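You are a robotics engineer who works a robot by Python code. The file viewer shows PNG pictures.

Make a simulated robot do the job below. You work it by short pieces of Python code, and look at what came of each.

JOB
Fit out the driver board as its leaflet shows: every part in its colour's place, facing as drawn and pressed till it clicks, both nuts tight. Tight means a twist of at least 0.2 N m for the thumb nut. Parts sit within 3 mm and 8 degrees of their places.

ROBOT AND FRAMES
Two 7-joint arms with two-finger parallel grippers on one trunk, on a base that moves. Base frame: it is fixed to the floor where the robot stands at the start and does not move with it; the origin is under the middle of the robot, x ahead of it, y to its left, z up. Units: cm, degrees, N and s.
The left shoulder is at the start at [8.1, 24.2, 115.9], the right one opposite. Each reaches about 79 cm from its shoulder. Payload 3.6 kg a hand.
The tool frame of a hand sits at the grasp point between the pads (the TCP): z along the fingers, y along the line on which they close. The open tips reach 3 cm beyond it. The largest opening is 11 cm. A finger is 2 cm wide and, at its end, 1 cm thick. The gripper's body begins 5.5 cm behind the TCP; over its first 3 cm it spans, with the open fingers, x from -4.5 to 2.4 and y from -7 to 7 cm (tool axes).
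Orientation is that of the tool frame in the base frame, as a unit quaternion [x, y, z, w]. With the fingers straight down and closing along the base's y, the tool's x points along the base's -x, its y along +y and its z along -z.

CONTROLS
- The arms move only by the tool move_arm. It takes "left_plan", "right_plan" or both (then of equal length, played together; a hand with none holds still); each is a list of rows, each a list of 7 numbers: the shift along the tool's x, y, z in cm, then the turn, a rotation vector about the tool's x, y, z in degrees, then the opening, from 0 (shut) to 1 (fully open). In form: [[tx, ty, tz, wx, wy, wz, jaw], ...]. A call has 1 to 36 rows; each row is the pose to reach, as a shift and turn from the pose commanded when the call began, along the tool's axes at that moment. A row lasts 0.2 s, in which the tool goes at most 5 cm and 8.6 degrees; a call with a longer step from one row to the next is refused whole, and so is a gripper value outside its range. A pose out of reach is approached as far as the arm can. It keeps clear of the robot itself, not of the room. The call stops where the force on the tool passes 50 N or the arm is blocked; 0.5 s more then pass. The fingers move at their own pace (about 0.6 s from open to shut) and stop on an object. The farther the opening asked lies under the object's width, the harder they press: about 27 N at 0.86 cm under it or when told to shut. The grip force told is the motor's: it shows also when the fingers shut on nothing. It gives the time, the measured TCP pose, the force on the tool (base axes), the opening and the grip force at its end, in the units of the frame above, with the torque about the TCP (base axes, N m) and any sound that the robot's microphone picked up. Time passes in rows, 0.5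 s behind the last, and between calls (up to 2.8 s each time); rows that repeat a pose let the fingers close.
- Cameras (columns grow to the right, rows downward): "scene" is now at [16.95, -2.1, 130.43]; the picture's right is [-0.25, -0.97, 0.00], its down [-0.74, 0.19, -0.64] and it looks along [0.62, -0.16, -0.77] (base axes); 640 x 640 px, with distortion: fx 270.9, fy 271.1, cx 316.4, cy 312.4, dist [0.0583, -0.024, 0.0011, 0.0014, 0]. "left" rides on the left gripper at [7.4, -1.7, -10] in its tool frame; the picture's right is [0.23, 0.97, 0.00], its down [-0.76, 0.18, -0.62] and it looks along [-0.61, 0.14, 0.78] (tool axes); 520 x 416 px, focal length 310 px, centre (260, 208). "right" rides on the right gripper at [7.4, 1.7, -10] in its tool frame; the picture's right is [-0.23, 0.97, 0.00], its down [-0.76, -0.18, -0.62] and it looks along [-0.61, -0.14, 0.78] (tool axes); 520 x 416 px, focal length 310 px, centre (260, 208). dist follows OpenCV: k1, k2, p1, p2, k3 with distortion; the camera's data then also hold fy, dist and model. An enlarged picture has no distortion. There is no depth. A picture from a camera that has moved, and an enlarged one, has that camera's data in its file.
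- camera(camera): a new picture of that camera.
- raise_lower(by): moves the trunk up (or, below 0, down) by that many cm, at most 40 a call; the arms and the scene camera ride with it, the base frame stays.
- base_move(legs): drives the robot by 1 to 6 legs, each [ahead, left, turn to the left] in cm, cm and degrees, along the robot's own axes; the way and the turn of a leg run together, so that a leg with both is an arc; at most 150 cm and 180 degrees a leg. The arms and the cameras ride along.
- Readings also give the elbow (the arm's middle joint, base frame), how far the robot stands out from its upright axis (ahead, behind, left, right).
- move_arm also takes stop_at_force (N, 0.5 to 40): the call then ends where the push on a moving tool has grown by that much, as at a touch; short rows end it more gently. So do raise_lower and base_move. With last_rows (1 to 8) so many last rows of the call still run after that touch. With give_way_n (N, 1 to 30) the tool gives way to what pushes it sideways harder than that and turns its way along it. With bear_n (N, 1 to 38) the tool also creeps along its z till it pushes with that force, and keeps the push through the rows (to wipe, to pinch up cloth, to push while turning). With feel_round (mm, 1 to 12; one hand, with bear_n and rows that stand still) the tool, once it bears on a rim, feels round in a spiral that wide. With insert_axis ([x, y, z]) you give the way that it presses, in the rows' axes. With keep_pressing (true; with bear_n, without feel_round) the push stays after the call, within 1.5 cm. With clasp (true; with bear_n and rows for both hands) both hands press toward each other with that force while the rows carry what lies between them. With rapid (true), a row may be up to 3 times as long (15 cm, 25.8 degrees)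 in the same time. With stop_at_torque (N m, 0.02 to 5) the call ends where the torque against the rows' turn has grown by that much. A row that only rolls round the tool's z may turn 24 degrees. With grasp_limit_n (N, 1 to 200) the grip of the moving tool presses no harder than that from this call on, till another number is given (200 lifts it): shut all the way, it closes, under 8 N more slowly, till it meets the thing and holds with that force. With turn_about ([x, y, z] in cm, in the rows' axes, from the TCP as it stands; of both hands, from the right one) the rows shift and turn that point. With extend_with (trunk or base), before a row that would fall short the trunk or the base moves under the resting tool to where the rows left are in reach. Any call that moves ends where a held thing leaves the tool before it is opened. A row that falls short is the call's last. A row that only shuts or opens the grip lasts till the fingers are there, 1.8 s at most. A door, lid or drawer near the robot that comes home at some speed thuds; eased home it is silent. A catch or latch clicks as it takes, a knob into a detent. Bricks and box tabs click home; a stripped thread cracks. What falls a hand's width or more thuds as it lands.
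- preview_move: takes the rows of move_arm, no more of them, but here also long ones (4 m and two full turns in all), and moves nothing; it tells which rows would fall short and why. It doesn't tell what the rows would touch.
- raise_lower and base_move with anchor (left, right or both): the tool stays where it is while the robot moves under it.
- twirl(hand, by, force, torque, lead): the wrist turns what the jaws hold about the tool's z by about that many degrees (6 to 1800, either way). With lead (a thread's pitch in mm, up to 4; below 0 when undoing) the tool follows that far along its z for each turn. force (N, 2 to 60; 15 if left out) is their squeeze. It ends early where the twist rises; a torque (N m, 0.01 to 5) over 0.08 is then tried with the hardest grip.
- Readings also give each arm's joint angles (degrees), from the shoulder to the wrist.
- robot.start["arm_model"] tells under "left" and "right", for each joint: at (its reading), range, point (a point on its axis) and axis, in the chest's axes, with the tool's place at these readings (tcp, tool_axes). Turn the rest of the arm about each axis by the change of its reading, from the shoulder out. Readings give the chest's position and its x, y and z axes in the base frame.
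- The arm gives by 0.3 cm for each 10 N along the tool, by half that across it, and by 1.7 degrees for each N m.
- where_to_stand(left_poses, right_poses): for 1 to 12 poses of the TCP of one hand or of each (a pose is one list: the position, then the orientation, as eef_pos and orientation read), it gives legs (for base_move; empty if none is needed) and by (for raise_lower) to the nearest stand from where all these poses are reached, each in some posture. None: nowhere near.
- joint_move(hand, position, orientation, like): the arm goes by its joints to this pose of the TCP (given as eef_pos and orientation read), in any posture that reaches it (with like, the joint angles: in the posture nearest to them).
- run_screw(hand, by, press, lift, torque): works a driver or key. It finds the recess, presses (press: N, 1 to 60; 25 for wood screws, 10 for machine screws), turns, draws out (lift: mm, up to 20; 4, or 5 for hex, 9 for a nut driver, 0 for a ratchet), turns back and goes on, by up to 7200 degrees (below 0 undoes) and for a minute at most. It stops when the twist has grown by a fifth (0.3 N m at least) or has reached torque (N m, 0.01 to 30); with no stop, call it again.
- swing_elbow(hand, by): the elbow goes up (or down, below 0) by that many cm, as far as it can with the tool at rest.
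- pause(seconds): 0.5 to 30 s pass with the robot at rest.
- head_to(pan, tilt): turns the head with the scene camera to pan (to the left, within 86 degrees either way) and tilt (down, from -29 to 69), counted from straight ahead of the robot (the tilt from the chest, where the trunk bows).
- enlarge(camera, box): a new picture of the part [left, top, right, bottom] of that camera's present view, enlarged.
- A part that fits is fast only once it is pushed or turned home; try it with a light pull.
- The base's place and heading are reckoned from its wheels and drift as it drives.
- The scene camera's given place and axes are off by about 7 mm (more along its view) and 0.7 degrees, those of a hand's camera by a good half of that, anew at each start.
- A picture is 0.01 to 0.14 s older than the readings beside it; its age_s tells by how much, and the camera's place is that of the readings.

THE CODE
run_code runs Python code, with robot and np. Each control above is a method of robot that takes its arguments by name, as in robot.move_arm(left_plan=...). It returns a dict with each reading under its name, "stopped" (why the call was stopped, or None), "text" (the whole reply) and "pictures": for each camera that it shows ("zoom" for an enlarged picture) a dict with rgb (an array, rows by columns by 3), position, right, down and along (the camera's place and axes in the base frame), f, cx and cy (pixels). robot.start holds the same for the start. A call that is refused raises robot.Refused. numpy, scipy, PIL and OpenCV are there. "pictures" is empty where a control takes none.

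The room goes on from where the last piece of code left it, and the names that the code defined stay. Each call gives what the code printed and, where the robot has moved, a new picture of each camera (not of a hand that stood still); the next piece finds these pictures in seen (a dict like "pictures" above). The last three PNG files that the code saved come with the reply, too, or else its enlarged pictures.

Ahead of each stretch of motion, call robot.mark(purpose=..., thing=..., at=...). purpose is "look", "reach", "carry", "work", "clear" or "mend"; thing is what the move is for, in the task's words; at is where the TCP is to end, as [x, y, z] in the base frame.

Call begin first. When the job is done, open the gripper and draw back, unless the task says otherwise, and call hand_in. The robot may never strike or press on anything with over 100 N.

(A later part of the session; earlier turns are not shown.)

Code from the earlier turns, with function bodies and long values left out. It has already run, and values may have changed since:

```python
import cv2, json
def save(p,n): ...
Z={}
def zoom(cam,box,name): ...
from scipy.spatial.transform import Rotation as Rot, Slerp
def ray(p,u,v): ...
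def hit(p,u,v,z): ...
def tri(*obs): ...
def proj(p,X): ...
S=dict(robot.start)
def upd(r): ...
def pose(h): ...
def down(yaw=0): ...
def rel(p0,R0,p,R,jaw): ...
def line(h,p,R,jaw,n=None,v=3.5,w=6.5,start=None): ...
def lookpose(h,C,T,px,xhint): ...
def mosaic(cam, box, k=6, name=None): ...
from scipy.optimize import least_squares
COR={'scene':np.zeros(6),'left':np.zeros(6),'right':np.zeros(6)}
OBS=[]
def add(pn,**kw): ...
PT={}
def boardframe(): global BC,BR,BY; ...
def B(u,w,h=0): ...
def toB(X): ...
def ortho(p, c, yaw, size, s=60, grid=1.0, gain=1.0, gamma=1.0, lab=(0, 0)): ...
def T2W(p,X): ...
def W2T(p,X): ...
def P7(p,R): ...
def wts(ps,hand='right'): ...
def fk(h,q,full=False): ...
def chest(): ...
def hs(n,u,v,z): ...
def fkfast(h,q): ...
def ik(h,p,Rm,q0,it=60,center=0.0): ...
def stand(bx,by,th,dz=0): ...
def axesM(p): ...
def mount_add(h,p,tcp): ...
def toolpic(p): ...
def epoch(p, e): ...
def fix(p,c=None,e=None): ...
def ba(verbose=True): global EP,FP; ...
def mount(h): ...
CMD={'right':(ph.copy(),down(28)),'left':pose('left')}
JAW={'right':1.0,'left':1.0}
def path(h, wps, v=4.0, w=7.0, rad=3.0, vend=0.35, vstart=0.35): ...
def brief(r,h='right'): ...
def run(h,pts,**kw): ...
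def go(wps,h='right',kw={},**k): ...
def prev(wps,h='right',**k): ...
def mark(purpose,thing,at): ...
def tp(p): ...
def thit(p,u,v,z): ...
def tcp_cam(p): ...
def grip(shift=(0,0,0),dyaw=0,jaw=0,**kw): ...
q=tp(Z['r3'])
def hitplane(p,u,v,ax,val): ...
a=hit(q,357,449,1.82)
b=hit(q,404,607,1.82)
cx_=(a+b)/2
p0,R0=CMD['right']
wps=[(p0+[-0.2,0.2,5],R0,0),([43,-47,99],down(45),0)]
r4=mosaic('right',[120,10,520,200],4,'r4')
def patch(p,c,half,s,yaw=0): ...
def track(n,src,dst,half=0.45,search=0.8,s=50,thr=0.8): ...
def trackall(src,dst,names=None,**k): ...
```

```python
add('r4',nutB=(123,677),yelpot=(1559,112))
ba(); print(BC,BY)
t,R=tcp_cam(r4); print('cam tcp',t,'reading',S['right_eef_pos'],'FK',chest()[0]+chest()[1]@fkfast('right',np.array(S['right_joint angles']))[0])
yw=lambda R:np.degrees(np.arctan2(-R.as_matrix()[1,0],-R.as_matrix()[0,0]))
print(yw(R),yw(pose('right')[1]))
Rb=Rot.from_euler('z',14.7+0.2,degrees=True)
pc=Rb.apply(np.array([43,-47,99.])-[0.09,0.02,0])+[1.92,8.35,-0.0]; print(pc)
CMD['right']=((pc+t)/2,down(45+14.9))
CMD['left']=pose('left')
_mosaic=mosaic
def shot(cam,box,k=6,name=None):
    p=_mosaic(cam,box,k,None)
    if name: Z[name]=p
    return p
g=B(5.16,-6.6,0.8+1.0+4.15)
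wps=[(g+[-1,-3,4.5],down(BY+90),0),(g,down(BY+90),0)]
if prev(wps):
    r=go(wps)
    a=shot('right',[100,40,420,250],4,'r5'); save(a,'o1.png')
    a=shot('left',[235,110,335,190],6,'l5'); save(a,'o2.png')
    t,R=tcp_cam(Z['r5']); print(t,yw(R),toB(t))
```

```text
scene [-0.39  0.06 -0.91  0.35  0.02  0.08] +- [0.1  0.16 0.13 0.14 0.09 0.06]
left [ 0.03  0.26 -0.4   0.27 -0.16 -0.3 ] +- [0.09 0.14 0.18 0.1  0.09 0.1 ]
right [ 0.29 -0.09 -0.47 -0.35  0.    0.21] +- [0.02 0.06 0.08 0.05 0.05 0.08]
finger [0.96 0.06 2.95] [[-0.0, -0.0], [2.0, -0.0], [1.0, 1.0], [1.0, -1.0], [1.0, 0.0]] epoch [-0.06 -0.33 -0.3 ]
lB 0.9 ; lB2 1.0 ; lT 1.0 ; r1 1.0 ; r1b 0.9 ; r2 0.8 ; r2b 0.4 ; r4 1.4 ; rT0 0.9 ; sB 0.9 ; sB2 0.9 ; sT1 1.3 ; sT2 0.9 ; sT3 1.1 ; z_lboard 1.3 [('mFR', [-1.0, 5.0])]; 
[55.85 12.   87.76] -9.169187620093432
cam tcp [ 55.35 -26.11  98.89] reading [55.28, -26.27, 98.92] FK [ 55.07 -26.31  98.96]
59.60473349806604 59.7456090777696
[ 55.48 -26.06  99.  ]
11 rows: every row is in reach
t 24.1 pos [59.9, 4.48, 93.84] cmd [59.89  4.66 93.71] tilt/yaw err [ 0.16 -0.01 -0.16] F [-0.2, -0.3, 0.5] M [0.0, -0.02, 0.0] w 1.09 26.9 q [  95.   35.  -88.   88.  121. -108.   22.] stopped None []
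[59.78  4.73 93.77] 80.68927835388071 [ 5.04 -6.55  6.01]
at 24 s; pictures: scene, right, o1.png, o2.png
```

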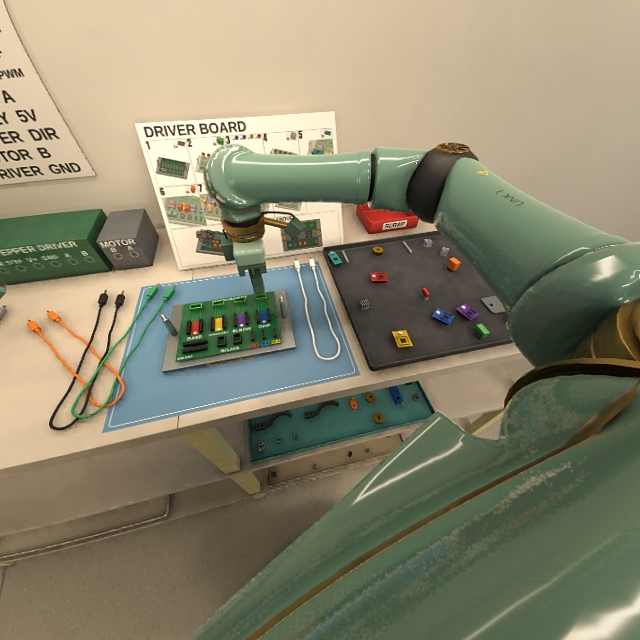

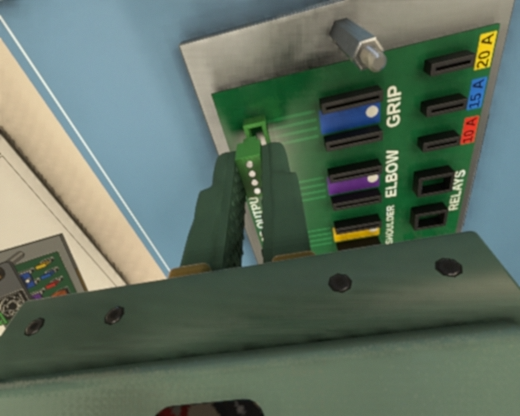

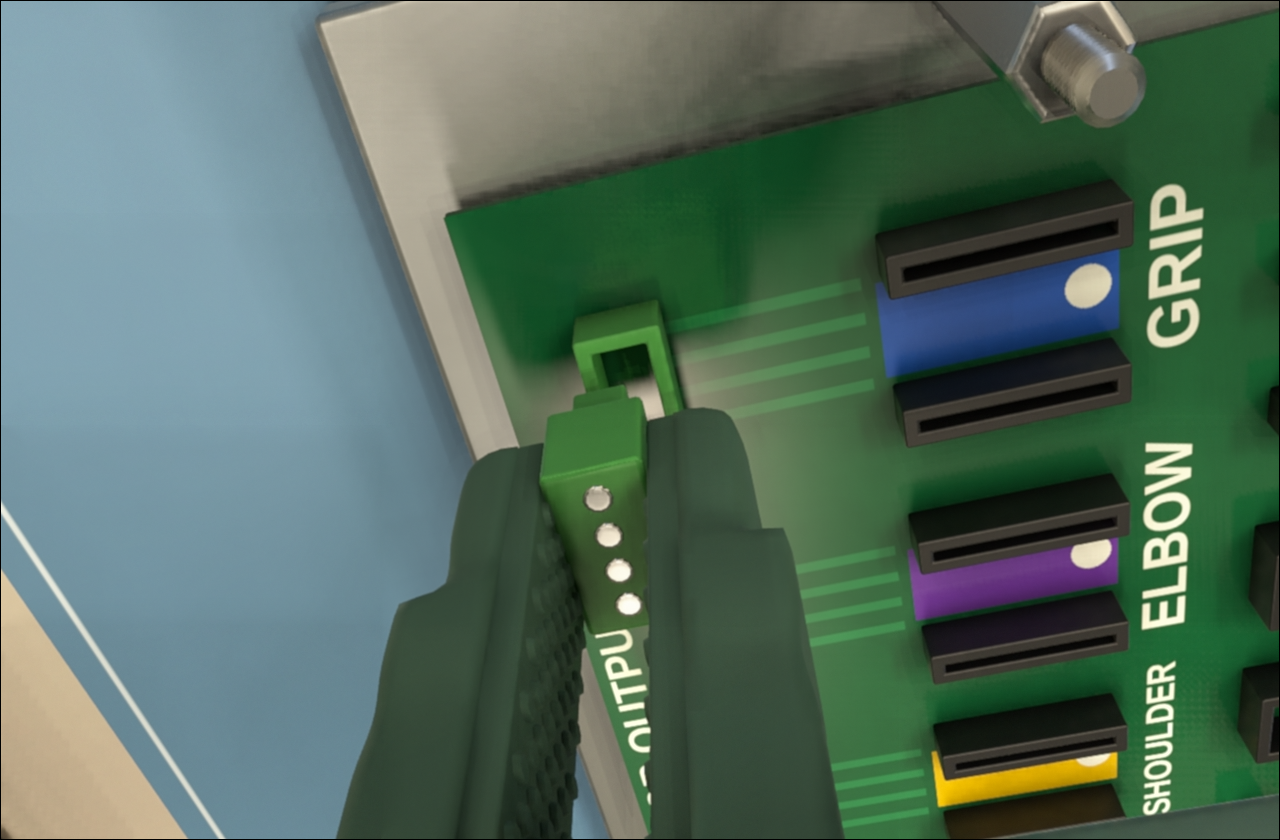

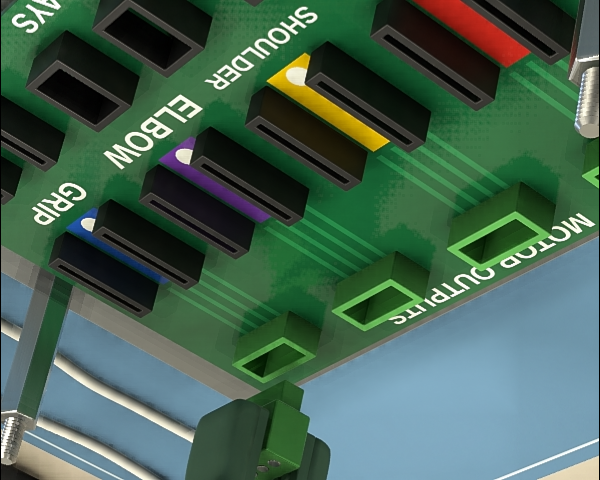

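```python
add('r5',pBR=(446,214),mBR=(318,22),d4=(1088,286),postR=(1114,93),t4BR=(575,349),t4FR=(662,327))
ba(); print(BC,BY)
for n in ['t4BR','t4FR','t4FL','t4BL','t1FL','t1BR','postL','postR','d4','d1']: print(n,toB(PT[n]))
HS=0.8
def rect(u,w,h,lu,lw): return np.array([[u+a*lu/2,w+b*lw/2,h] for a,b in((1,1),(1,-1),(-1,-1),(-1,1))])
SOCK={}
for i,w in enumerate([6.6,2.2,-2.2,-6.6]):
    SOCK['t%d'%(i+1)]=[(5.16,w,0.73,1.96,1.14,2.37)]
    SOCK['d%d'%(i+1)]=[(0,w+s*1.1,2.66,0.17,3.06,0.57) for s in(1,-1)]
SOCK['nano']=[(-4.72+s*0.76,6.2,0.17,3.87,0.57,4.27) for s in(1,-1)]
SOCK['r1']=[(-4.7,1.45,1.68,1.05,2.08,1.45)]; SOCK['r2']=[(-4.7,-1.45,1.68,1.05,2.08,1.45)]
for i,w in enumerate([-4.25,-6.35,-8.45]): SOCK['f%d'%(i+1)]=[(-4.7,w,1.58,0.18,1.98,0.58)]
def Bs(X): return BC+BR.apply(X)
def boardlines():
    L=[]
    for v in SOCK.values():
        for u,w,a,b,c,d in v: L+=[Bs(rect(u,w,HS,a,b)),Bs(rect(u,w,HS,c,d))]
    return L
def overlay(p,lines,col=(255,0,0),im=None,gamma=0.7):
    if im is None: im=((p['rgb']/255.)**gamma*255).astype(np.uint8)
    q=fix(p)
    for L in lines:
        uv=proj(q,L)
        if np.abs(uv).max()<1e4: cv2.polylines(im,[np.int32(uv*16)],True,col,1,cv2.LINE_AA,4)
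    return im
save(overlay(Z['r5'],boardlines())[150:800,500:],'o1.png')
```

```text
scene [-0.41  0.31 -0.83  0.3  -0.03 -0.09] +- [0.1  0.16 0.1  0.14 0.09 0.05]
left [-0.18 -0.02 -0.39  0.35  0.01 -0.5 ] +- [0.08 0.12 0.14 0.1  0.09 0.09]
right [ 0.26 -0.19 -0.29 -0.29  0.06  0.06] +- [0.02 0.06 0.08 0.05 0.05 0.08]
finger [0.97 0.05 3.1 ] [[1.0, -2.0], [3.0, 1.0], [5.0, 3.0], [4.0, -2.0], [3.0, 1.0]] epoch [-0.06 -0.31 -0.26]
lB 1.4 ; lB2 1.4 ; lT 0.8 ; r1 1.0 ; r1b 1.1 ; r2 0.7 ; r2b 0.3 ; r4 0.9 ; r5 1.6 ; rT0 1.0 ; sB 1.2 ; sB2 1.2 ; sT1 0.7 ; sT2 0.9 ; sT3 0.9 ; z_lboard 3.4 [('mFR', [3.0, 6.0]), ('mBR', [5.0, 3.0]), ('pBR', [4.0, 1.0]), ('d3', [4.0, 2.0]), ('d4', [5.0, 1.0]), ('postR', [6.0, 1.0])]; 
[55.58 12.12 87.53] -8.974892947909163
t4BR [ 5.66 -7.74  0.88]
t4FR [ 4.51 -7.76  0.88]
t4FL [ 4.64 -5.49  0.87]
t4BL [ 5.72 -5.46  0.87]
t1FL [4.63 7.79 0.87]
t1BR [5.77 5.46 0.86]
postL [ 0.07 10.68  5.21]
postR [ -0.01 -10.73   5.22]
d4 [-1.22 -6.63  0.02]
d1 [-1.2   6.58  0.01]
at 24 s; pictures: o1.png
```

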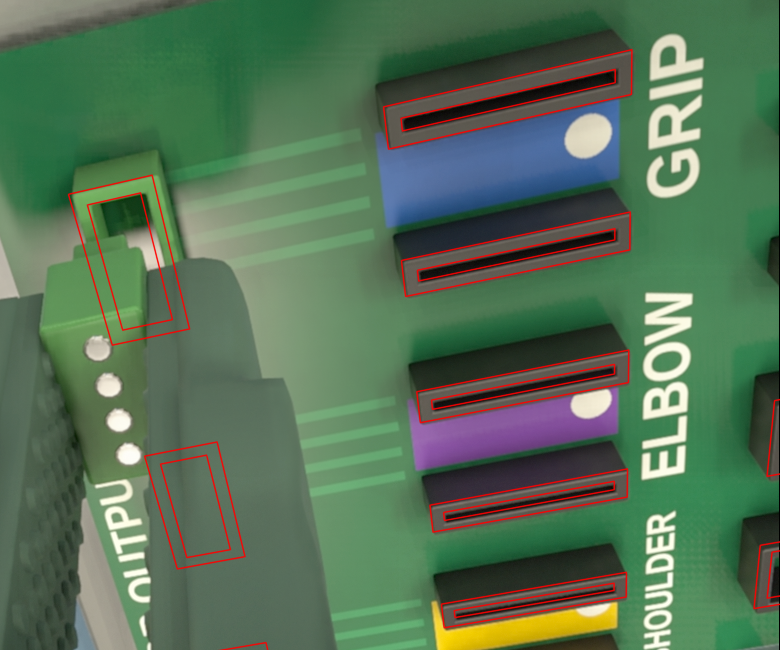

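```python
def inB(p):
    q=fix(p); Ri=BR.inv(); q.update(position=Ri.apply(q['position']-BC),right=Ri.apply(q['right']),down=Ri.apply(q['down']),along=Ri.apply(q['along'])); return q
def moved(q,x):
    R=Rot.from_rotvec(x[3:],degrees=True); r=dict(q); r.update(position=q['position']+x[:3],right=R.apply(q['right']),down=R.apply(q['down']),along=R.apply(q['along'])); return r
def pnp(q,X,uv,sp=0.3,sr=0.15,spx=1.0):
    X=np.array(X,float);uv=np.array(uv,float)
    f=lambda x:np.concatenate([(proj(moved(q,x),X)-uv).ravel()/spx,x[:3]/sp,x[3:]/sr])
    s=least_squares(f,np.zeros(6),loss='soft_l1',f_scale=1.5); r=moved(q,s.x)
    return r,s.x,proj(r,X)-uv
def orthoq(q,c,size,s,yaw=0):
    H,W=int(size[0]*s),int(size[1]*s)
    uu,ww=np.meshgrid(((H-1)/2-np.arange(H))/s,((W-1)/2-np.arange(W))/s,indexing='ij')
    X=np.array(c)+Rot.from_euler('z',yaw,degrees=True).apply(np.stack([uu.ravel(),ww.ravel(),0*uu.ravel()],1))
    m=proj(q,X).reshape(H,W,2).astype(np.float32)
    return cv2.remap(q['rgb'],m[...,0],m[...,1],cv2.INTER_LINEAR)
KN={'pFL':(-7,9.5,0),'pFR':(-7,-9.5,0),'pBR':(7,-9.5,0),'pBL':(7,9.5,0),'d1':(-1.21,6.6,0),'d2':(-1.21,2.2,0),'d3':(-1.21,-2.2,0),'d4':(-1.21,-6.6,0),'postL':(0,10.7,5.2),'postR':(0,-10.7,5.2)}
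REF={}
for n in ['lB','sB2']:
    oo=[o for o in OBS if o[0]==n and o[1] in KN]
    REF[n],x,e=pnp(inB(Z[n]),[KN[o[1]] for o in oo],[o[2] for o in oo]); print(n,x,e.round(1).tolist())
ANCH=[(-2.35,w) for w in (7.4,6.6,5.8,3.2,2.2,1.2,-1.2,-2.2,-3.2,-6.1,-7.1)]+[(-6.45,w) for w in (8.6,7.6,6.8,1.0,0,-1.0,-4.25,-6.35,-8.45)]+[(6.45,w) for w in (3.0,1.5,0,-1.5,-3)]+[(6.8,9.3),(6.8,-9.3),(-6.8,9.3),(-6.8,-9.3)]
def gray(a): return cv2.GaussianBlur(a.astype(np.float32).mean(2),(0,0),0.8)
def ncc(a,b):
    m=cv2.matchTemplate(b,a,cv2.TM_CCOEFF_NORMED); _,mx,_,(x,y)=cv2.minMaxLoc(m)
    if min(x,y)<1 or x>m.shape[1]-2 or y>m.shape[0]-2: return 0,0,0
    sub=lambda l,c_,r_:0.5*(l-r_)/(l-2*c_+r_-1e-9)
    return mx,x+sub(*m[y,x-1:x+2])-(b.shape[1]-a.shape[1])/2,y+sub(*m[y-1:y+2,x])-(b.shape[0]-a.shape[0])/2
TM=[(np.array([u,w,0.]),gray(orthoq(REF['lB'],[u,w,0],(0.8,1.0),50))) for u,w in ANCH]
def register(p,thr=0.85,verbose=True):
    q0=inB(p); q=q0
    for srch in (0.6,0.12):
        X=[];UV=[];D=[]
        for c,a in TM:
            uv=proj(q,c)[0]; H,W=q['rgb'].shape[:2]
            if not(20<uv[0]<W-20 and 20<uv[1]<H-20): continue
            mx,dx,dy=ncc(a,gray(orthoq(q,c,(0.8+2*srch,1.0+2*srch),50)))
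            if mx>thr: d=np.array([-dy/50,-dx/50,0]); X.append(c); UV.append(proj(q,c+d)[0]); D.append(d)
        if len(X)<2: print('register failed',len(X)); return q0
        D=np.array(D); ok=np.linalg.norm(D-np.median(D,0),axis=1)<(0.2 if srch>0.3 else 0.07)
        q,x,e=pnp(q0,np.array(X)[ok],np.array(UV)[ok])
    if verbose: print('reg',p['cam'],ok.sum(),'pts',x,'rms',np.sqrt((e**2).mean()).round(2))
    return q
def draw(q,lines,col=(255,0,0),im=None,gamma=0.7,closed=True):
    if im is None: im=((q['rgb']/255.)**gamma*255).astype(np.uint8)
    for L in lines:
        uv=proj(q,L)
        if np.abs(uv).max()<1e4: cv2.polylines(im,[np.int32(uv*16)],closed,col,1,cv2.LINE_AA,4)
    return im
def socklines(keys=None):
    L=[]
    for k,v in SOCK.items():
        if keys is None or k in keys:
            for u,w,a,b,c,d in v: L+=[rect(u,w,HS,a,b),rect(u,w,HS,c,d)]
    return L
qr=register(shot('right',[150,0,520,260],6,'r5')); ql=register(shot('left',[195,25,400,195],6,'l5')); qs=register(shot('scene',[155,280,305,380],6,'s5'))
# triangulate socket corners between the registered views
for n in ['t4BR','t4FR','t4FL','t4BL','t1FL','t1BR','t1BL','t1FR']:
    ob=[(REF[k],*[o[2] for o in OBS if o[0]==k and o[1]==n][0]) for k in REF]
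    if n=='t4BR': ob.append((qr,575*1.5-300,349*1.5+240))
    if n=='t4FR': ob.append((qr,662*1.5-300,327*1.5+240))
    print(n,tri(*ob))
im=draw(qr,socklines()); save(im[250:1400,950:2100],'o1.png')
```

```text
lB [-0.06 -0.1  -0.16 -0.05 -0.18  0.03] [[-1.6, 0.7], [-2.1, 1.2], [-0.4, 0.4], [-0.6, 3.3], [1.6, -1.0], [1.5, -0.6], [2.1, -1.1], [3.0, -0.2], [-0.4, -0.9], [-1.0, 0.0]]
sB2 [ 0.    0.08 -0.02 -0.07  0.02 -0.06] [[-0.8, 0.5], [-0.8, -0.4], [0.2, -0.7], [0.6, 0.2], [0.3, -0.6], [0.2, 0.6], [0.3, -0.0], [-0.1, 0.4]]
reg right 16 pts [ 0.03  0.    0.08 -0.19 -0.07  0.09] rms 0.2
reg left 28 pts [-0.11 -0.06 -0.12  0.03 -0.15  0.1 ] rms 0.08
reg scene 21 pts [-0.05 -0.06 -0.1  -0.01 -0.07  0.04] rms 0.15
t4BR (array([ 5.69, -7.76,  0.87]), [0.01, 0.03, 0.02])
t4FR (array([ 4.54, -7.78,  0.9 ]), [0.03, 0.04, 0.04])
t4FL (array([ 4.6 , -5.46,  0.9 ]), [0.02, 0.02])
t4BL (array([ 5.71, -5.46,  0.85]), [0.01, 0.01])
t1FL (array([4.6 , 7.78, 0.86]), [0.01, 0.01])
t1BR (array([5.78, 5.42, 0.78]), [0.01, 0.01])
t1BL (array([5.7 , 7.78, 0.83]), [0.01, 0.01])
t1FR (array([4.66, 5.35, 0.76]), [0.0, 0.0])
at 24 s; pictures: o1.png
```

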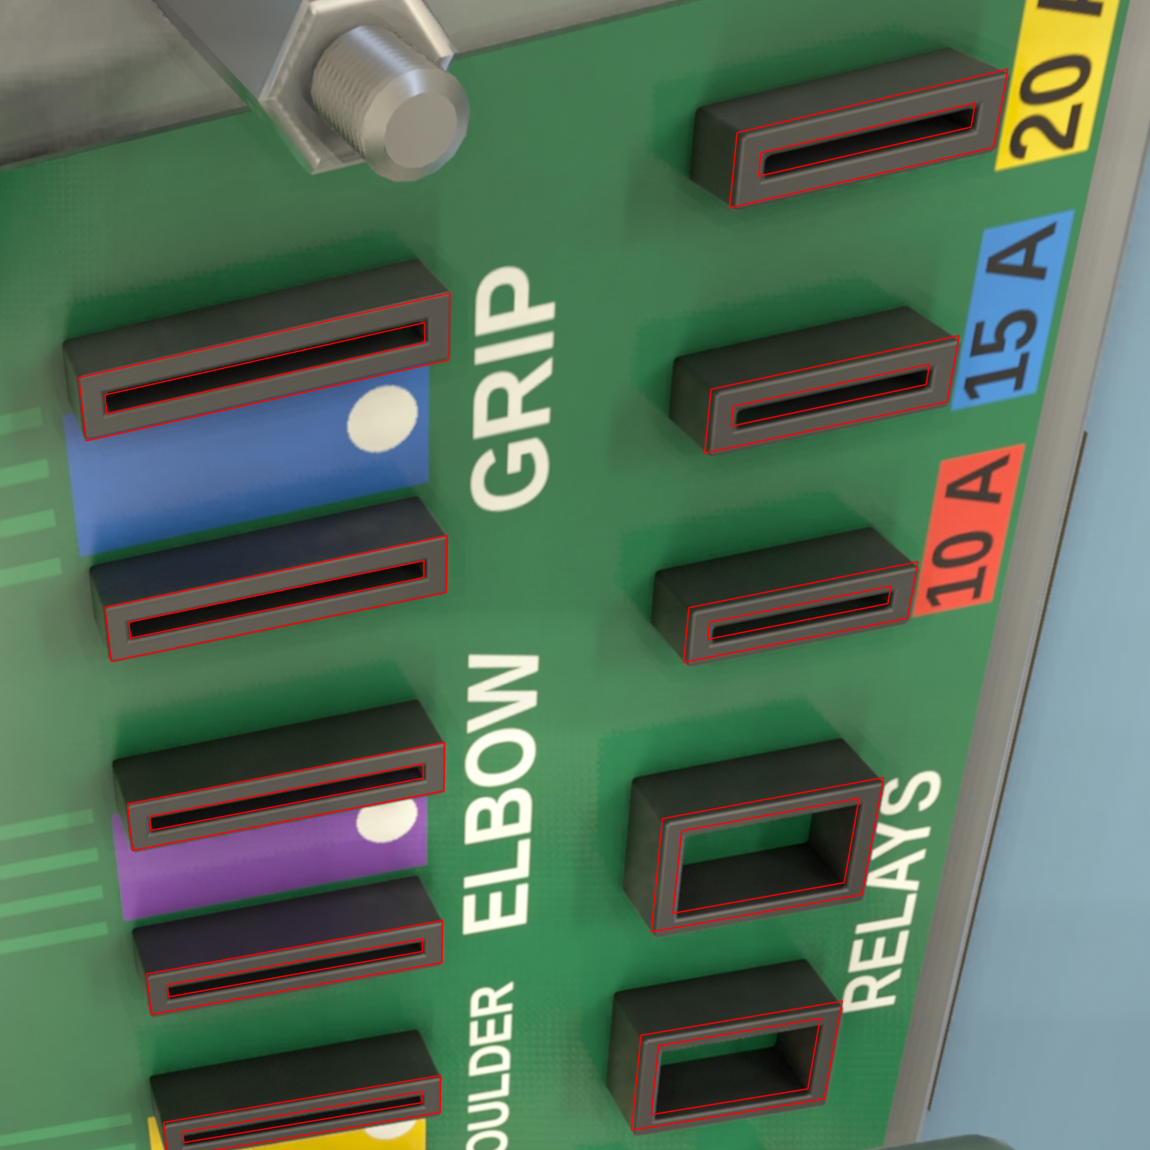

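```python
def toolB(q):  # tool pose in the board frame from a registered right-camera picture
    mp,mR=mount('right'); M=mR.as_matrix(); c=COR['right']
    cp=mp+M@c[:3]; cM=M@Rot.from_rotvec(c[3:],degrees=True).as_matrix()
    R=Rot.from_matrix(axesM(q)@cM.T); return q['position']-R.apply(cp),R
def box(c,d): return (np.array(c,float),np.array(d,float)/2)
def fingers(t,R,w):
    L=[]
    for s in(1,-1):
        L+=[(t,R,box([0,s*(w/2+0.5),2.0],[2.02,1.04,2.04])),(t,R,box([0,s*(w/2+0.7),-2.5],[2.1,1.5,7.4]))]
    return L+[(t,R,box([-1,0,-7],[7,14,3.0]))]
def hidden(cam,X,boxes,eps=0.015):
    h=np.zeros(len(X),bool)
    for t,R,(c,d) in boxes:
        o=R.inv().apply(cam-t)-c; x=R.inv().apply(X-t)-c; v=x-o; v[np.abs(v)<1e-9]=1e-9
        dd=d-eps; t1=(-dd-o)/v; t2=(dd-o)/v
        lo=np.minimum(t1,t2).max(1); hi=np.maximum(t1,t2).min(1)
        h|=(lo<hi)&(lo<1)&(hi>0)
    return h
def edges(boxes,step=0.06,trim=0.08):
    P=[];T=[]
    for c,d in boxes:
        for ax in range(3):
            a,b=[i for i in range(3) if i!=ax]; L=d[ax]-trim
            if L<=0.02: continue
            for sa in(1,-1):
                for sb in(1,-1):
                    for s in np.linspace(-L,L,max(2,int(2*L/step))):
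                        x=c.copy(); x[ax]+=s; x[a]+=sa*d[a]; x[b]+=sb*d[b]; P.append(x); T.append(np.eye(3)[ax])
    return np.array(P),np.array(T)
from scipy.ndimage import map_coordinates
def efit(qs,boxes,t0,R0,occ=[],st=(0.3,0.3,0.3),sr=(1,1,1.5),rads=(0.14,0.08,0.05,0.03),extra=None,gmin=2.0,verbose=True):
    P,T=edges(boxes)
    if extra is not None: P=np.concatenate([P,extra[0]]);T=np.concatenate([T,extra[1]])
    x=np.zeros(6); ims=[cv2.GaussianBlur(((q['rgb']/255.)**0.7*255).astype(np.float32),(0,0),1.0) for q in qs]
    ps=lambda x:(t0+x[:3],Rot.from_rotvec(x[3:],degrees=True)*R0)
    for rad in rads:
        t,R=ps(x); X=t+R.apply(P); D=[]
        for q,im in zip(qs,ims):
            vis=~hidden(q['position'],X,occ+[(t,R,b) for b in boxes]); uv=proj(q,X); H,W=im.shape[:2]
            vis&=(uv[:,0]>20)&(uv[:,0]<W-20)&(uv[:,1]>20)&(uv[:,1]<H-20)
            if vis.sum()==0: continue
            uv=uv[vis]; tg=proj(q,X[vis]+0.01*R.apply(T[vis]))-uv; tg/=np.linalg.norm(tg,axis=1)[:,None]; n=tg[:,::-1]*[1,-1]
            sc=q['f']/np.linalg.norm(t-q['position']); k=np.arange(-np.ceil(rad*sc)-1,np.ceil(rad*sc)+1.01,0.5)
            pr=0
            for sft in(-1.5,0,1.5):
                pts=uv[:,None]+n[:,None]*k[None,:,None]+tg[:,None]*sft
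                pr=pr+np.stack([map_coordinates(im[...,ch],[pts[...,1],pts[...,0]],order=1) for ch in range(3)],-1)/3
            g=np.linalg.norm(pr[:,2:]-pr[:,:-2],axis=2); kk=k[1:-1]
            pk=np.zeros_like(g); pk[:,1:-1]=g[:,1:-1]*((g[:,1:-1]>=g[:,2:])&(g[:,1:-1]>=g[:,:-2]))
            j=(np.sqrt(pk)*np.exp(-0.5*(kk/(rad*sc))**2)).argmax(1); gm=pk[np.arange(len(j)),j]; ok=gm>gmin
            D.append((q,P[vis][ok],(uv+n*kk[j][:,None])[ok],n[ok],sc))
        def f(x):
            t,R=ps(x); return np.concatenate([((proj(q,t+R.apply(p))-u)*n).sum(1)/sc/0.02 for q,p,u,n,sc in D if len(p)]+[3*x[:3]/st,3*x[3:]/sr])
        x=least_squares(f,x,loss='cauchy',f_scale=max(1.0,rad/0.05)).x
    t,R=ps(x)
    if verbose: print('efit n',[len(d[1]) for d in D],'inl',(np.abs(f(x)[:-6])<1.2).mean().round(2),'dx',x)
    return t,R
def drawpart(q,boxes,t,R,occ=[],col=(255,255,0),im=None,gamma=0.7,extra=None):
    if im is None: im=((q['rgb']/255.)**gamma*255).astype(np.uint8)
    P,T=edges(boxes,0.05,0.0)
    if extra is not None: P=np.concatenate([P,extra[0]])
    X=t+R.apply(P); vis=~hidden(q['position'],X,occ+[(t,R,b) for b in boxes])
    for u in proj(q,X[vis]) if vis.any() else []: cv2.circle(im,(int(u[0]*16),int(u[1]*16)),8,col,-1,cv2.LINE_AA,4)
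    return im
def view(q,c,half,size=500):
    # crop of q round the 3D point c, as a new picture
    uv=proj(q,c)[0]; sc=q['f']/((np.array(c)-q['position'])@q['along']); k=size/(2*half*sc)
    M=np.array([[k,0,size/2-k*uv[0]],[0,k,size/2-k*uv[1]]]); r=dict(q)
    r.update(rgb=cv2.warpAffine(q['rgb'],M,(size,size),flags=cv2.INTER_CUBIC),f=q['f']*k,cx=k*q['cx']+M[0,2],cy=k*q['cy']+M[1,2]); return r
PART={'term':[box([0,0,0.39],[0.67,1.9,0.78]),box([0,0,0.78+0.75],[1.2,2.25,1.5])]}
tt,Rt=toolB(qr); print(tt,yw(Rt),(Rt*down(90).inv()).as_rotvec(degrees=True))
occ=fingers(tt,Rt,1.15)
t0=tt+Rt.apply([0,0,4.15]); R0=Rt*down(90).inv()
t,R=efit([qr,ql],PART['term'],t0,R0,occ); print(t,R.as_rotvec(degrees=True),'in tool',Rt.inv().apply(t-tt))
ims=[]
for q in(qr,ql):
    v=view(q,t+[0,0,0.2],2.2,600); ims.append(drawpart(v,PART['term'],t,R,occ,im=draw(v,socklines())))
save(np.hstack(ims),'o1.png')
```

```text
[ 5.33 -6.68  6.3 ] 89.75608904470828 [-0.1   0.03 -0.24]
efit n [115, 76] inl 0.81 dx [ 0.01 -0.04 -0.09 -0.61 -0.49  0.05]
[ 5.35 -6.72  2.06] [-0.71 -0.47 -0.2 ] in tool [ 0.04 -0.02  4.24]
at 24 s; pictures: o1.png
```

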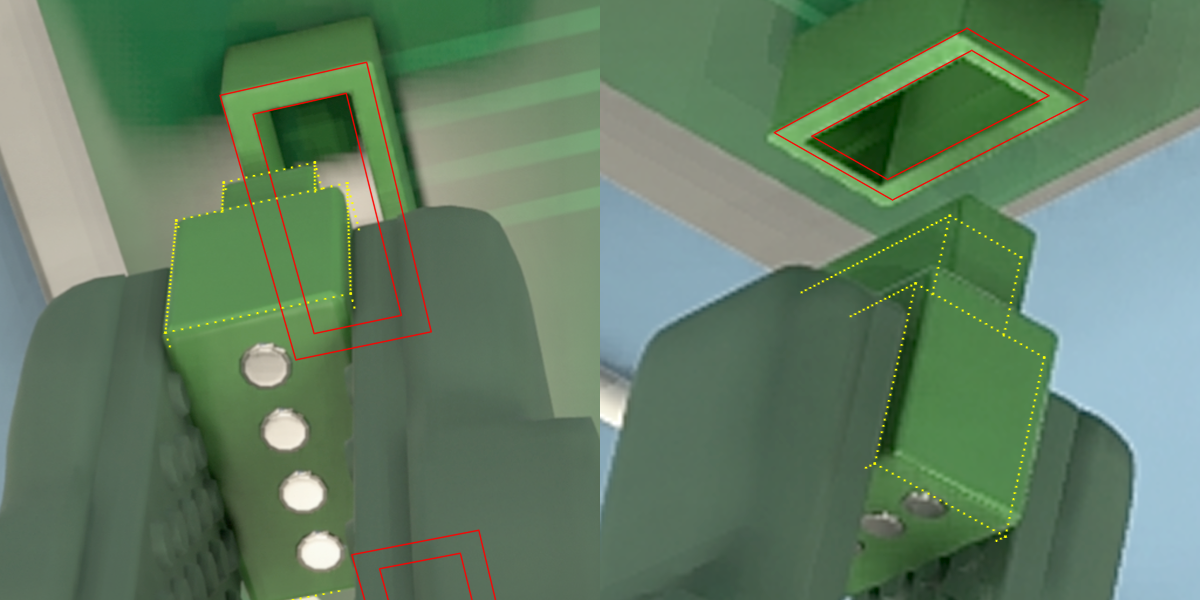

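```python
def escore(q,boxes,ts,R,occ,t_vis,extra=None):
    P,T=edges(boxes)
    if extra is not None: P=np.concatenate([P,extra[0]]);T=np.concatenate([T,extra[1]])
    X=t_vis+R.apply(P); vis=~hidden(q['position'],X,occ+[(t_vis,R,b) for b in boxes]); P=R.apply(P[vis]);T=R.apply(T[vis])
    if len(P)==0: return np.zeros(len(ts))
    sc=q['f']/np.linalg.norm(t_vis-q['position'])
    im=cv2.GaussianBlur(((q['rgb']/255.)**0.7*255).astype(np.float32),(0,0),max(1,0.02*sc))
    uv=proj(q,t_vis+P); tg=proj(q,t_vis+P+0.01*T)-uv; tg/=np.linalg.norm(tg,axis=1)[:,None]; n=tg[:,::-1]*[1,-1]*max(1,0.02*sc)
    uv=proj(q,(np.array(ts)[:,None]+P[None]).reshape(-1,3)).reshape(len(ts),-1,2)
    smp=lambda p:np.stack([map_coordinates(im[...,ch],[p[...,1],p[...,0]],order=1) for ch in range(3)],-1)
    return np.sqrt(np.linalg.norm(smp(uv+n)-smp(uv-n),axis=2)).mean(1)
def coarse(qs,boxes,t0,R,occ,rx=0.3,rz=0.3,extra=None):
    g=np.arange(-rx,rx+1e-6,0.025); ts=t0+np.array([[a,b,0] for a in g for b in g])
    t1=ts[escore(qs[0],boxes,ts,R,occ,t0,extra).argmax()]
    if len(qs)==1 or rz==0: return t1
    d=t1-qs[0]['position']; d/=-d[2]; ts=t1+np.arange(-rz,rz+1e-6,0.02)[:,None]*d
    return ts[sum(escore(q,boxes,ts,R,occ,t1,extra) for q in qs[1:]).argmax()]
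t1=coarse([qr,ql],PART['term'],t0,R0,occ,0.2,0.45); print(t1)
t,R=efit([qr,ql],PART['term'],t1,R0,occ,rads=(0.07,0.05,0.03)); print(t,R.as_rotvec(degrees=True),'in tool',Rt.inv().apply(t-tt))
# terminal socket by the same means
sb=[box([0,0,-0.4],[1.14,2.37,0.8])]
def ring(a,b,z=0):
    P=[];T=[]
    for s in(1,-1):
        for k in np.arange(-b/2+0.08,b/2-0.07,0.06): P.append([s*a/2,k,z]);T.append([0,1,0])
        for k in np.arange(-a/2+0.08,a/2-0.07,0.06): P.append([k,s*b/2,z]);T.append([1,0,0])
    return np.array(P,float),np.array(T,float)
for w in(6.6,2.2,-2.2,-6.6):
    ts_,Rs=efit([REF['lB'],REF['sB2']]+([qr] if w<-6 else []),sb,np.array([5.14,w,0.82]),Rot.identity(),[] if w>-6 else [(t,R,b) for b in PART['term']][:0],sr=(.05,.05,.05),rads=(0.06,0.04,0.03),extra=ring(0.74,1.97)); print(w,ts_)
ims=[]
for q in(qr,ql):
    v=view(q,t+[0,0,0.2],2.2,600); ims.append(drawpart(v,sb,ts_,Rs,col=(255,0,0),extra=ring(0.74,1.97),im=drawpart(v,PART['term'],t,R,occ)))
save(np.hstack(ims),'o1.png')
```

```text
[ 5.37 -6.62  1.88]
efit n [106, 150] inl 0.89 dx [ 0.01 -0.01 -0.01 -0.05 -0.07 -1.07]
[ 5.38 -6.63  1.87] [-0.15 -0.04 -1.31] in tool [-0.06 -0.05  4.43]
efit n [257, 238] inl 0.88 dx [-0.04  0.01  0.06  0.   -0.    0.  ]
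6.6 [5.1  6.61 0.88]
efit n [258, 241] inl 0.85 dx [-0.04  0.    0.06 -0.   -0.    0.  ]
2.2 [5.1  2.2  0.88]
efit n [250, 229] inl 0.75 dx [-0.04  0.    0.06  0.   -0.    0.  ]
-2.2 [ 5.1  -2.2   0.88]
efit n [261, 233, 145] inl 0.72 dx [-0.03 -0.02  0.05  0.   -0.    0.  ]
-6.6 [ 5.11 -6.62  0.87]
at 24 s; pictures: o1.png
```

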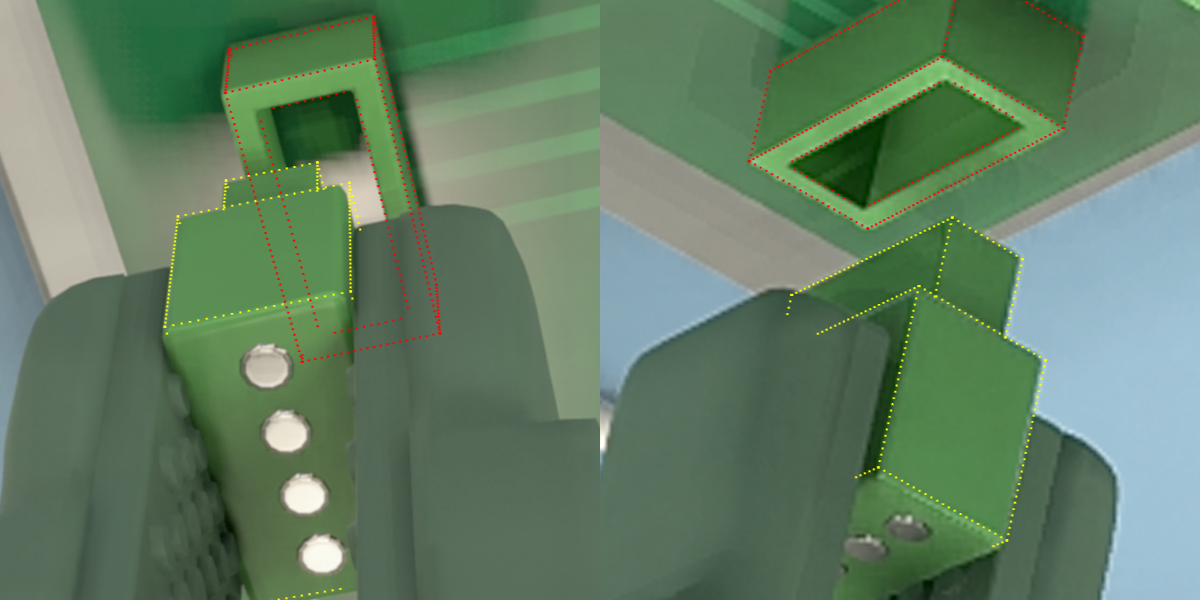

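```python
for i,w in enumerate([6.6,2.2,-2.2,-6.6]): SOCK['t%d'%(i+1)]=[(5.10,w,0.73,1.96,1.14,2.37)]
HELD={}
def measure(kind,guess_tool,target,R_in=None,rx=0.2,rz=0.35,sr=(0.5,0.5,0.3),half=2.2,show=True,occ2=[],extra=None,cams='rl',size=450):
    global qr,ql,qs
    qr=register(shot('right',[130,0,500,260],6,'rr')); qs_=[qr]
    if 'l' in cams: ql=register(shot('left',[195,25,400,205],6,'ll')); qs_.append(ql)
    if 's' in cams: qs=register(shot('scene',[150,260,310,380],6,'ss')); qs_.append(qs)
    tt,Rt=toolB(qr); occ=fingers(tt,Rt,S['right_width']+0.06)+occ2
    R0=Rt*(R_in or down(90).inv()); t0=tt+Rt.apply(guess_tool)
    t1=coarse(qs_,PART[kind],t0,R0,occ,rx,rz,extra)
    t,R=efit(qs_,PART[kind],t1,R0,occ,rads=(0.07,0.05,0.03),sr=sr,extra=extra)
    HELD.update(t=t,R=R,tt=tt,Rt=Rt,tool=Rt.inv().apply(t-tt),err=np.array(target)-t)
    print('part',t,'rot',R.as_rotvec(degrees=True),'tool rot',R0.as_rotvec(degrees=True),'in tool',HELD['tool'],'to target',HELD['err'])
    if show:
        ims=[]
        for q in qs_:
            v=view(q,t+[0,0,0.3],half,size); ims.append(drawpart(v,PART[kind],t,R,occ,extra=extra,im=draw(v,socklines())))
        save(np.hstack(ims),'o1.png')
    return t,R
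def nudge(dB,dyaw=0,n=2,lead=True,**kw):
    p,R=CMD['right']; d=BR.apply(dB); R2=Rot.from_euler('z',dyaw,degrees=True)*R
    pts=[(p+d*[1,1,(k+1)/n] if lead else p+d*(k+1)/n,R2,JAW['right']) for k in range(n)]
    return run('right',pts,**kw)
r=nudge([-0.26,0.02,-0.82],0.24)
measure('term',[-0.05,-0.03,4.43],[5.10,-6.6,0.87]);
```

```text
t 25.5 pos [59.45, 4.55, 93.07] cmd [59.64  4.72 92.89] tilt/yaw err [ 0.16 -0.01 -0.4 ] F [0.9, -0.5, -0.5] M [-0.01, 0.0, 0.01] w 1.09 26.6 q [  94.   35.  -88.   89.  120. -107.   22.] stopped None []
reg right 15 pts [-0.07 -0.03 -0.05 -0.14 -0.02  0.08] rms 0.21
reg left 28 pts [-0.12 -0.07 -0.12  0.02 -0.16  0.1 ] rms 0.09
efit n [113, 152] inl 0.92 dx [ 0.01  0.    0.01 -0.01  0.08 -1.03]
part [ 4.97 -6.65  1.09] rot [-0.04  0.09 -1.32] tool rot [-0.03  0.01 -0.29] in tool [-0.06 -0.05  4.43] to target [ 0.13  0.05 -0.22]
at 26 s; pictures: scene, right, o1.png
```

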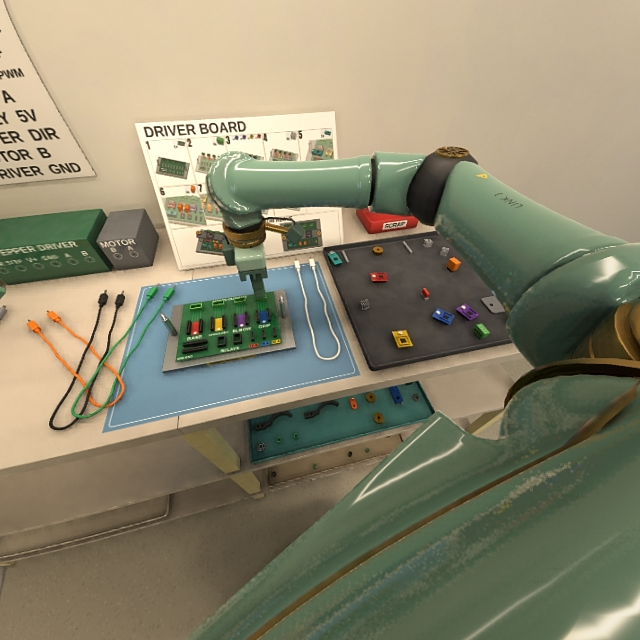

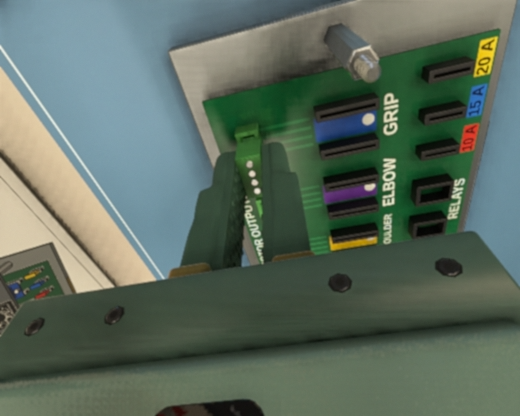

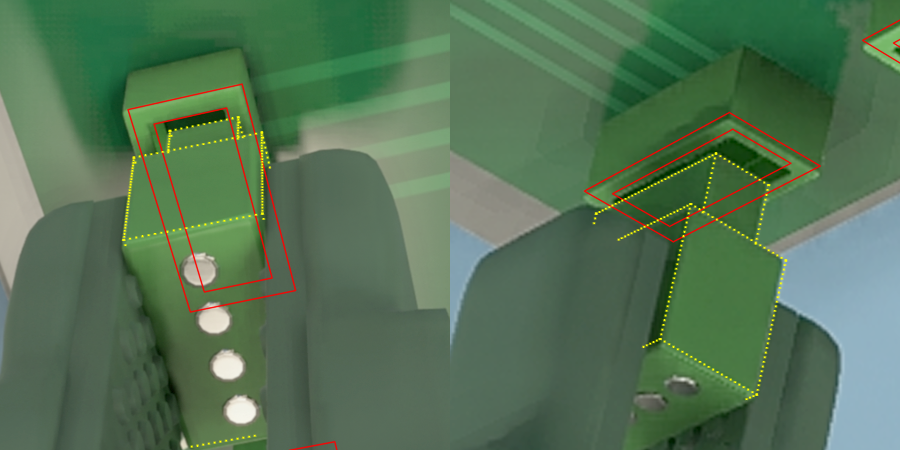

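```python
def socklines(keys=None):
    L=[]
    for k,v in SOCK.items():
        if keys is None or k in keys:
            h=0.87 if k[0]=='t' else HS
            for u,w,a,b,c,d in v: L+=[rect(u,w,h,a,b),rect(u,w,h,c,d)]
    return L
p0=pose('right')[0]
r=nudge([0.13,0.05,-0.12],0.5,n=1)
print(BR.inv().apply(pose('right')[0]-p0))
measure('term',HELD['tool'],[5.10,-6.6,0.87]);
```

```text
t 26.2 pos [59.64, 4.58, 92.93] cmd [59.77  4.75 92.77] tilt/yaw err [ 0.16 -0.01 -0.33] F [-0.2, 0.4, 0.2] M [-0.02, 0.02, -0.04] w 1.09 27.2 q [  94.   35.  -88.   88.  120. -107.   21.] stopped None []
[ 0.18  0.06 -0.14]
reg right 14 pts [-0.09  0.08  0.19 -0.22 -0.1   0.04] rms 0.29
reg left 28 pts [-0.12 -0.07 -0.12  0.03 -0.15  0.1 ] rms 0.09
efit n [111, 149] inl 0.85 dx [ 0.    0.    0.    0.12  0.05 -0.91]
part [ 5.2  -6.64  0.98] rot [ 0.06  0.13 -0.68] tool rot [-0.06  0.08  0.23] in tool [-0.07 -0.05  4.43] to target [-0.1   0.04 -0.11]
at 26 s; pictures: scene, o1.png
```

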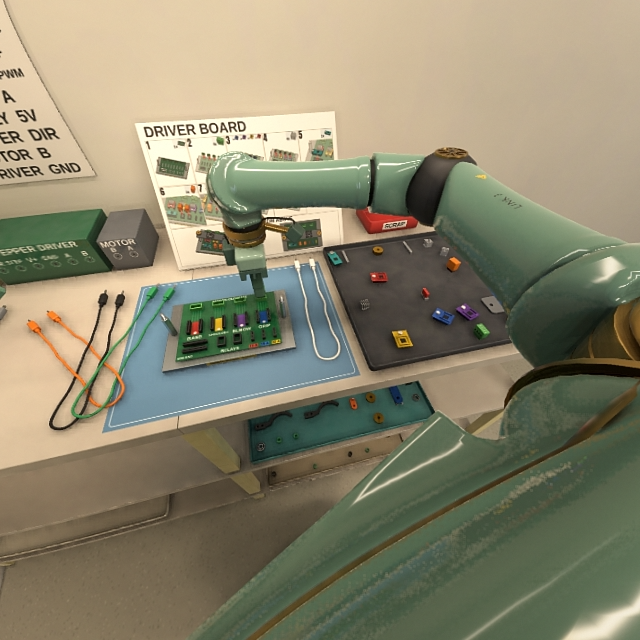

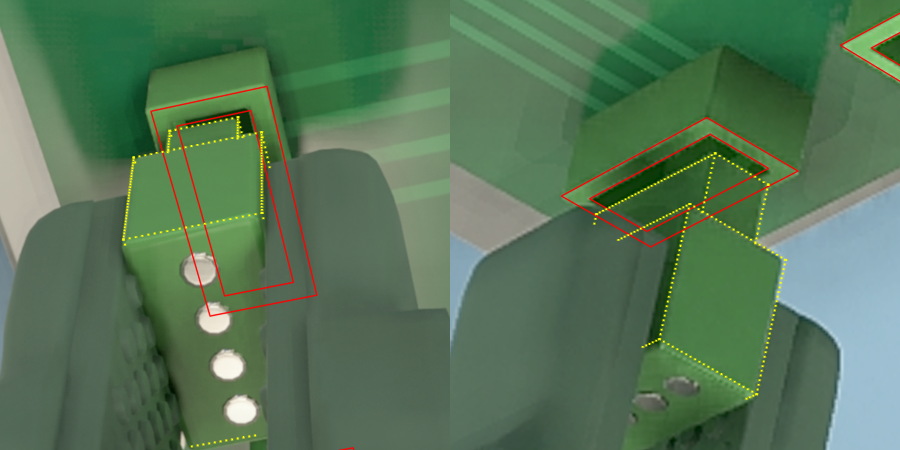

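```python
measure('term',HELD['tool'],[5.10,-6.6,0.87],show=False); print(Z['rr']['position'],Z['rr'].get('age_s'))
r=robot.camera(camera='right'); print(r['text'],r['pictures']['right']['position'],r['pictures']['right']['age_s'])
save(np.zeros((8,8,3),np.uint8),'o1.png')
```

```text
reg right 14 pts [-0.09  0.08  0.19 -0.22 -0.1   0.04] rms 0.29
reg left 28 pts [-0.12 -0.07 -0.12  0.03 -0.15  0.1 ] rms 0.09
efit n [111, 150] inl 0.85 dx [-0.   -0.01  0.01  0.11  0.07 -0.88]
part [ 5.2  -6.64  0.98] rot [ 0.05  0.14 -0.65] tool rot [-0.06  0.08  0.23] in tool [-0.07 -0.05  4.43] to target [-0.1   0.04 -0.11]
[ 56.9   -2.45 102.76] 0.04
taken [ 56.9   -2.45 102.76] 0.04
at 26 s; pictures: o1.png
```

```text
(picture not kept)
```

```python
p0=pose('right')[0]
r=nudge([-0.05,0.03,-0.05],0.0,n=1)
print(BR.inv().apply(pose('right')[0]-p0))
measure('term',HELD['tool'],[5.10,-6.6,0.87],show=False)
def press(n=20,feel=2,rows=4,**kw):
    p,R=CMD['right']; z0=pose('right')[0]
    r=run('right',[(p,R,JAW['right'])]*rows,bear_n=n,**(dict(feel_round=feel) if feel else {}),**kw)
    print('went',BR.inv().apply(pose('right')[0]-z0)); return r
mark('work','terminal block',CMD['right'][0]-[0,0,0.85])
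r=press(22,2); print(r['text'])
measure('term',HELD['tool'],[5.10,-6.6,0.09]);
```

```text
t 26.6 pos [59.59, 4.57, 92.72] cmd [59.73  4.79 92.72] tilt/yaw err [ 0.16 -0.01 -0.33] F [-0.5, -0.4, 0.1] M [0.0, -0.02, -0.02] w 1.09 26.4 q [  94.   35.  -88.   88.  119. -107.   21.] stopped None []
[-0.05 -0.02 -0.21]
reg right 15 pts [-0.04  0.01  0.11 -0.13 -0.04 -0.  ] rms 0.29
reg left 28 pts [-0.12 -0.07 -0.12  0.03 -0.16  0.1 ] rms 0.09
efit n [112, 149] inl 0.84 dx [-0.   -0.01  0.02  0.03  0.02 -0.8 ]
part [ 5.15 -6.59  0.91] rot [-0.05  0.08 -0.57] tool rot [-0.08  0.06  0.22] in tool [-0.06 -0.05  4.43] to target [-0.05 -0.01 -0.04]
t 29.0 pos [59.52, 4.64, 92.03] cmd [59.52  4.64 92.03] tilt/yaw err [ 0.    0.   -0.33] F [-4.1, -0.4, 2.2] M [0.0, -0.03, 0.05] w 1.09 26.1 q [  93.   35.  -88.   88.  118. -106.   20.] stopped stopped in row 4 (right hand): it sank and bears again, or is held from two sides; the commanded pose is now the measured one ['the right tool went since the first touch: [0.0, -0.04, -0.61]', 'heard: snap', 'stopped in row 4 (right hand): it sank and bears again, or is held from two sides; the commanded pose is now the measured one']
went [-0.08  0.06 -0.69]
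t: 29.0
left_eef_pos: [46.86, 34.79, 109.86]
left_orientation: [0.587, 0.766, -0.198, 0.17]
left_ft_force: [1.3, 0.9, 0.2]
left_mean force: [0.2, 0.01, 0.08]
left_moment: [0.0, -0.01, 0.02]
left_width: 11.01
left_finger_force: 0.1
left_joint angles: [101.8, 42.8, -73.3, 93.9, 148.9, -105.9, -1.4]
left_elbow: [22.85, 58.52, 117.44]
right_eef_pos: [59.52, 4.64, 92.03]
right_orientation: [-0.651, 0.759, 0.0, 0.0]
right_ft_force: [-4.1, -0.4, 2.2]
right_mean force: [-0.31, -1.61, 8.69]
right_moment: [0.0, -0.03, 0.05]
right_width: 1.09
right_finger_force: 26.1
right_joint angles: [93.1, 34.8, -88.0, 87.8, 118.3, -106.5, 20.4]
right_elbow: [46.11, -21.31, 112.25]
right joints allow a turn about the tool's z of: [180.0, -220.0]
the right tool went since the first touch: [0.0, -0.04, -0.61]
trunk travel left (down, up): [-27.3, 49.0]
robot x, y, heading: [1.91, 8.34, 14.7]
stands out: [61.0, 31.1, 50.7, 46.2]
chest position: [7.97, 9.8, 115.93]
chest axes: [[0.9522, 0.252, -0.1729], [-0.2559, 0.9667, -0.0002], [0.1671, 0.0444, 0.9849]]
head pan, tilt: [-36.1, 50.0]
heard: snap
stopped in row 4 (right hand): it sank and bears again, or is held from two sides; the commanded pose is now the measured one
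reg right 13 pts [-0.08  0.   -0.01 -0.13 -0.07  0.15] rms 0.26
reg left 28 pts [-0.07 -0.13 -0.12 -0.05 -0.18  0.09] rms 0.09
efit n [95, 86] inl 0.76 dx [-0.   -0.03  0.   -1.06 -0.12  0.08]
part [ 5.08 -6.73  0.22] rot [-1.14 -0.1   0.28] tool rot [-0.08  0.02  0.2 ] in tool [ 0.04 -0.01  4.33] to target [ 0.02  0.13 -0.13]
at 29 s; pictures: scene, right, o1.png
```

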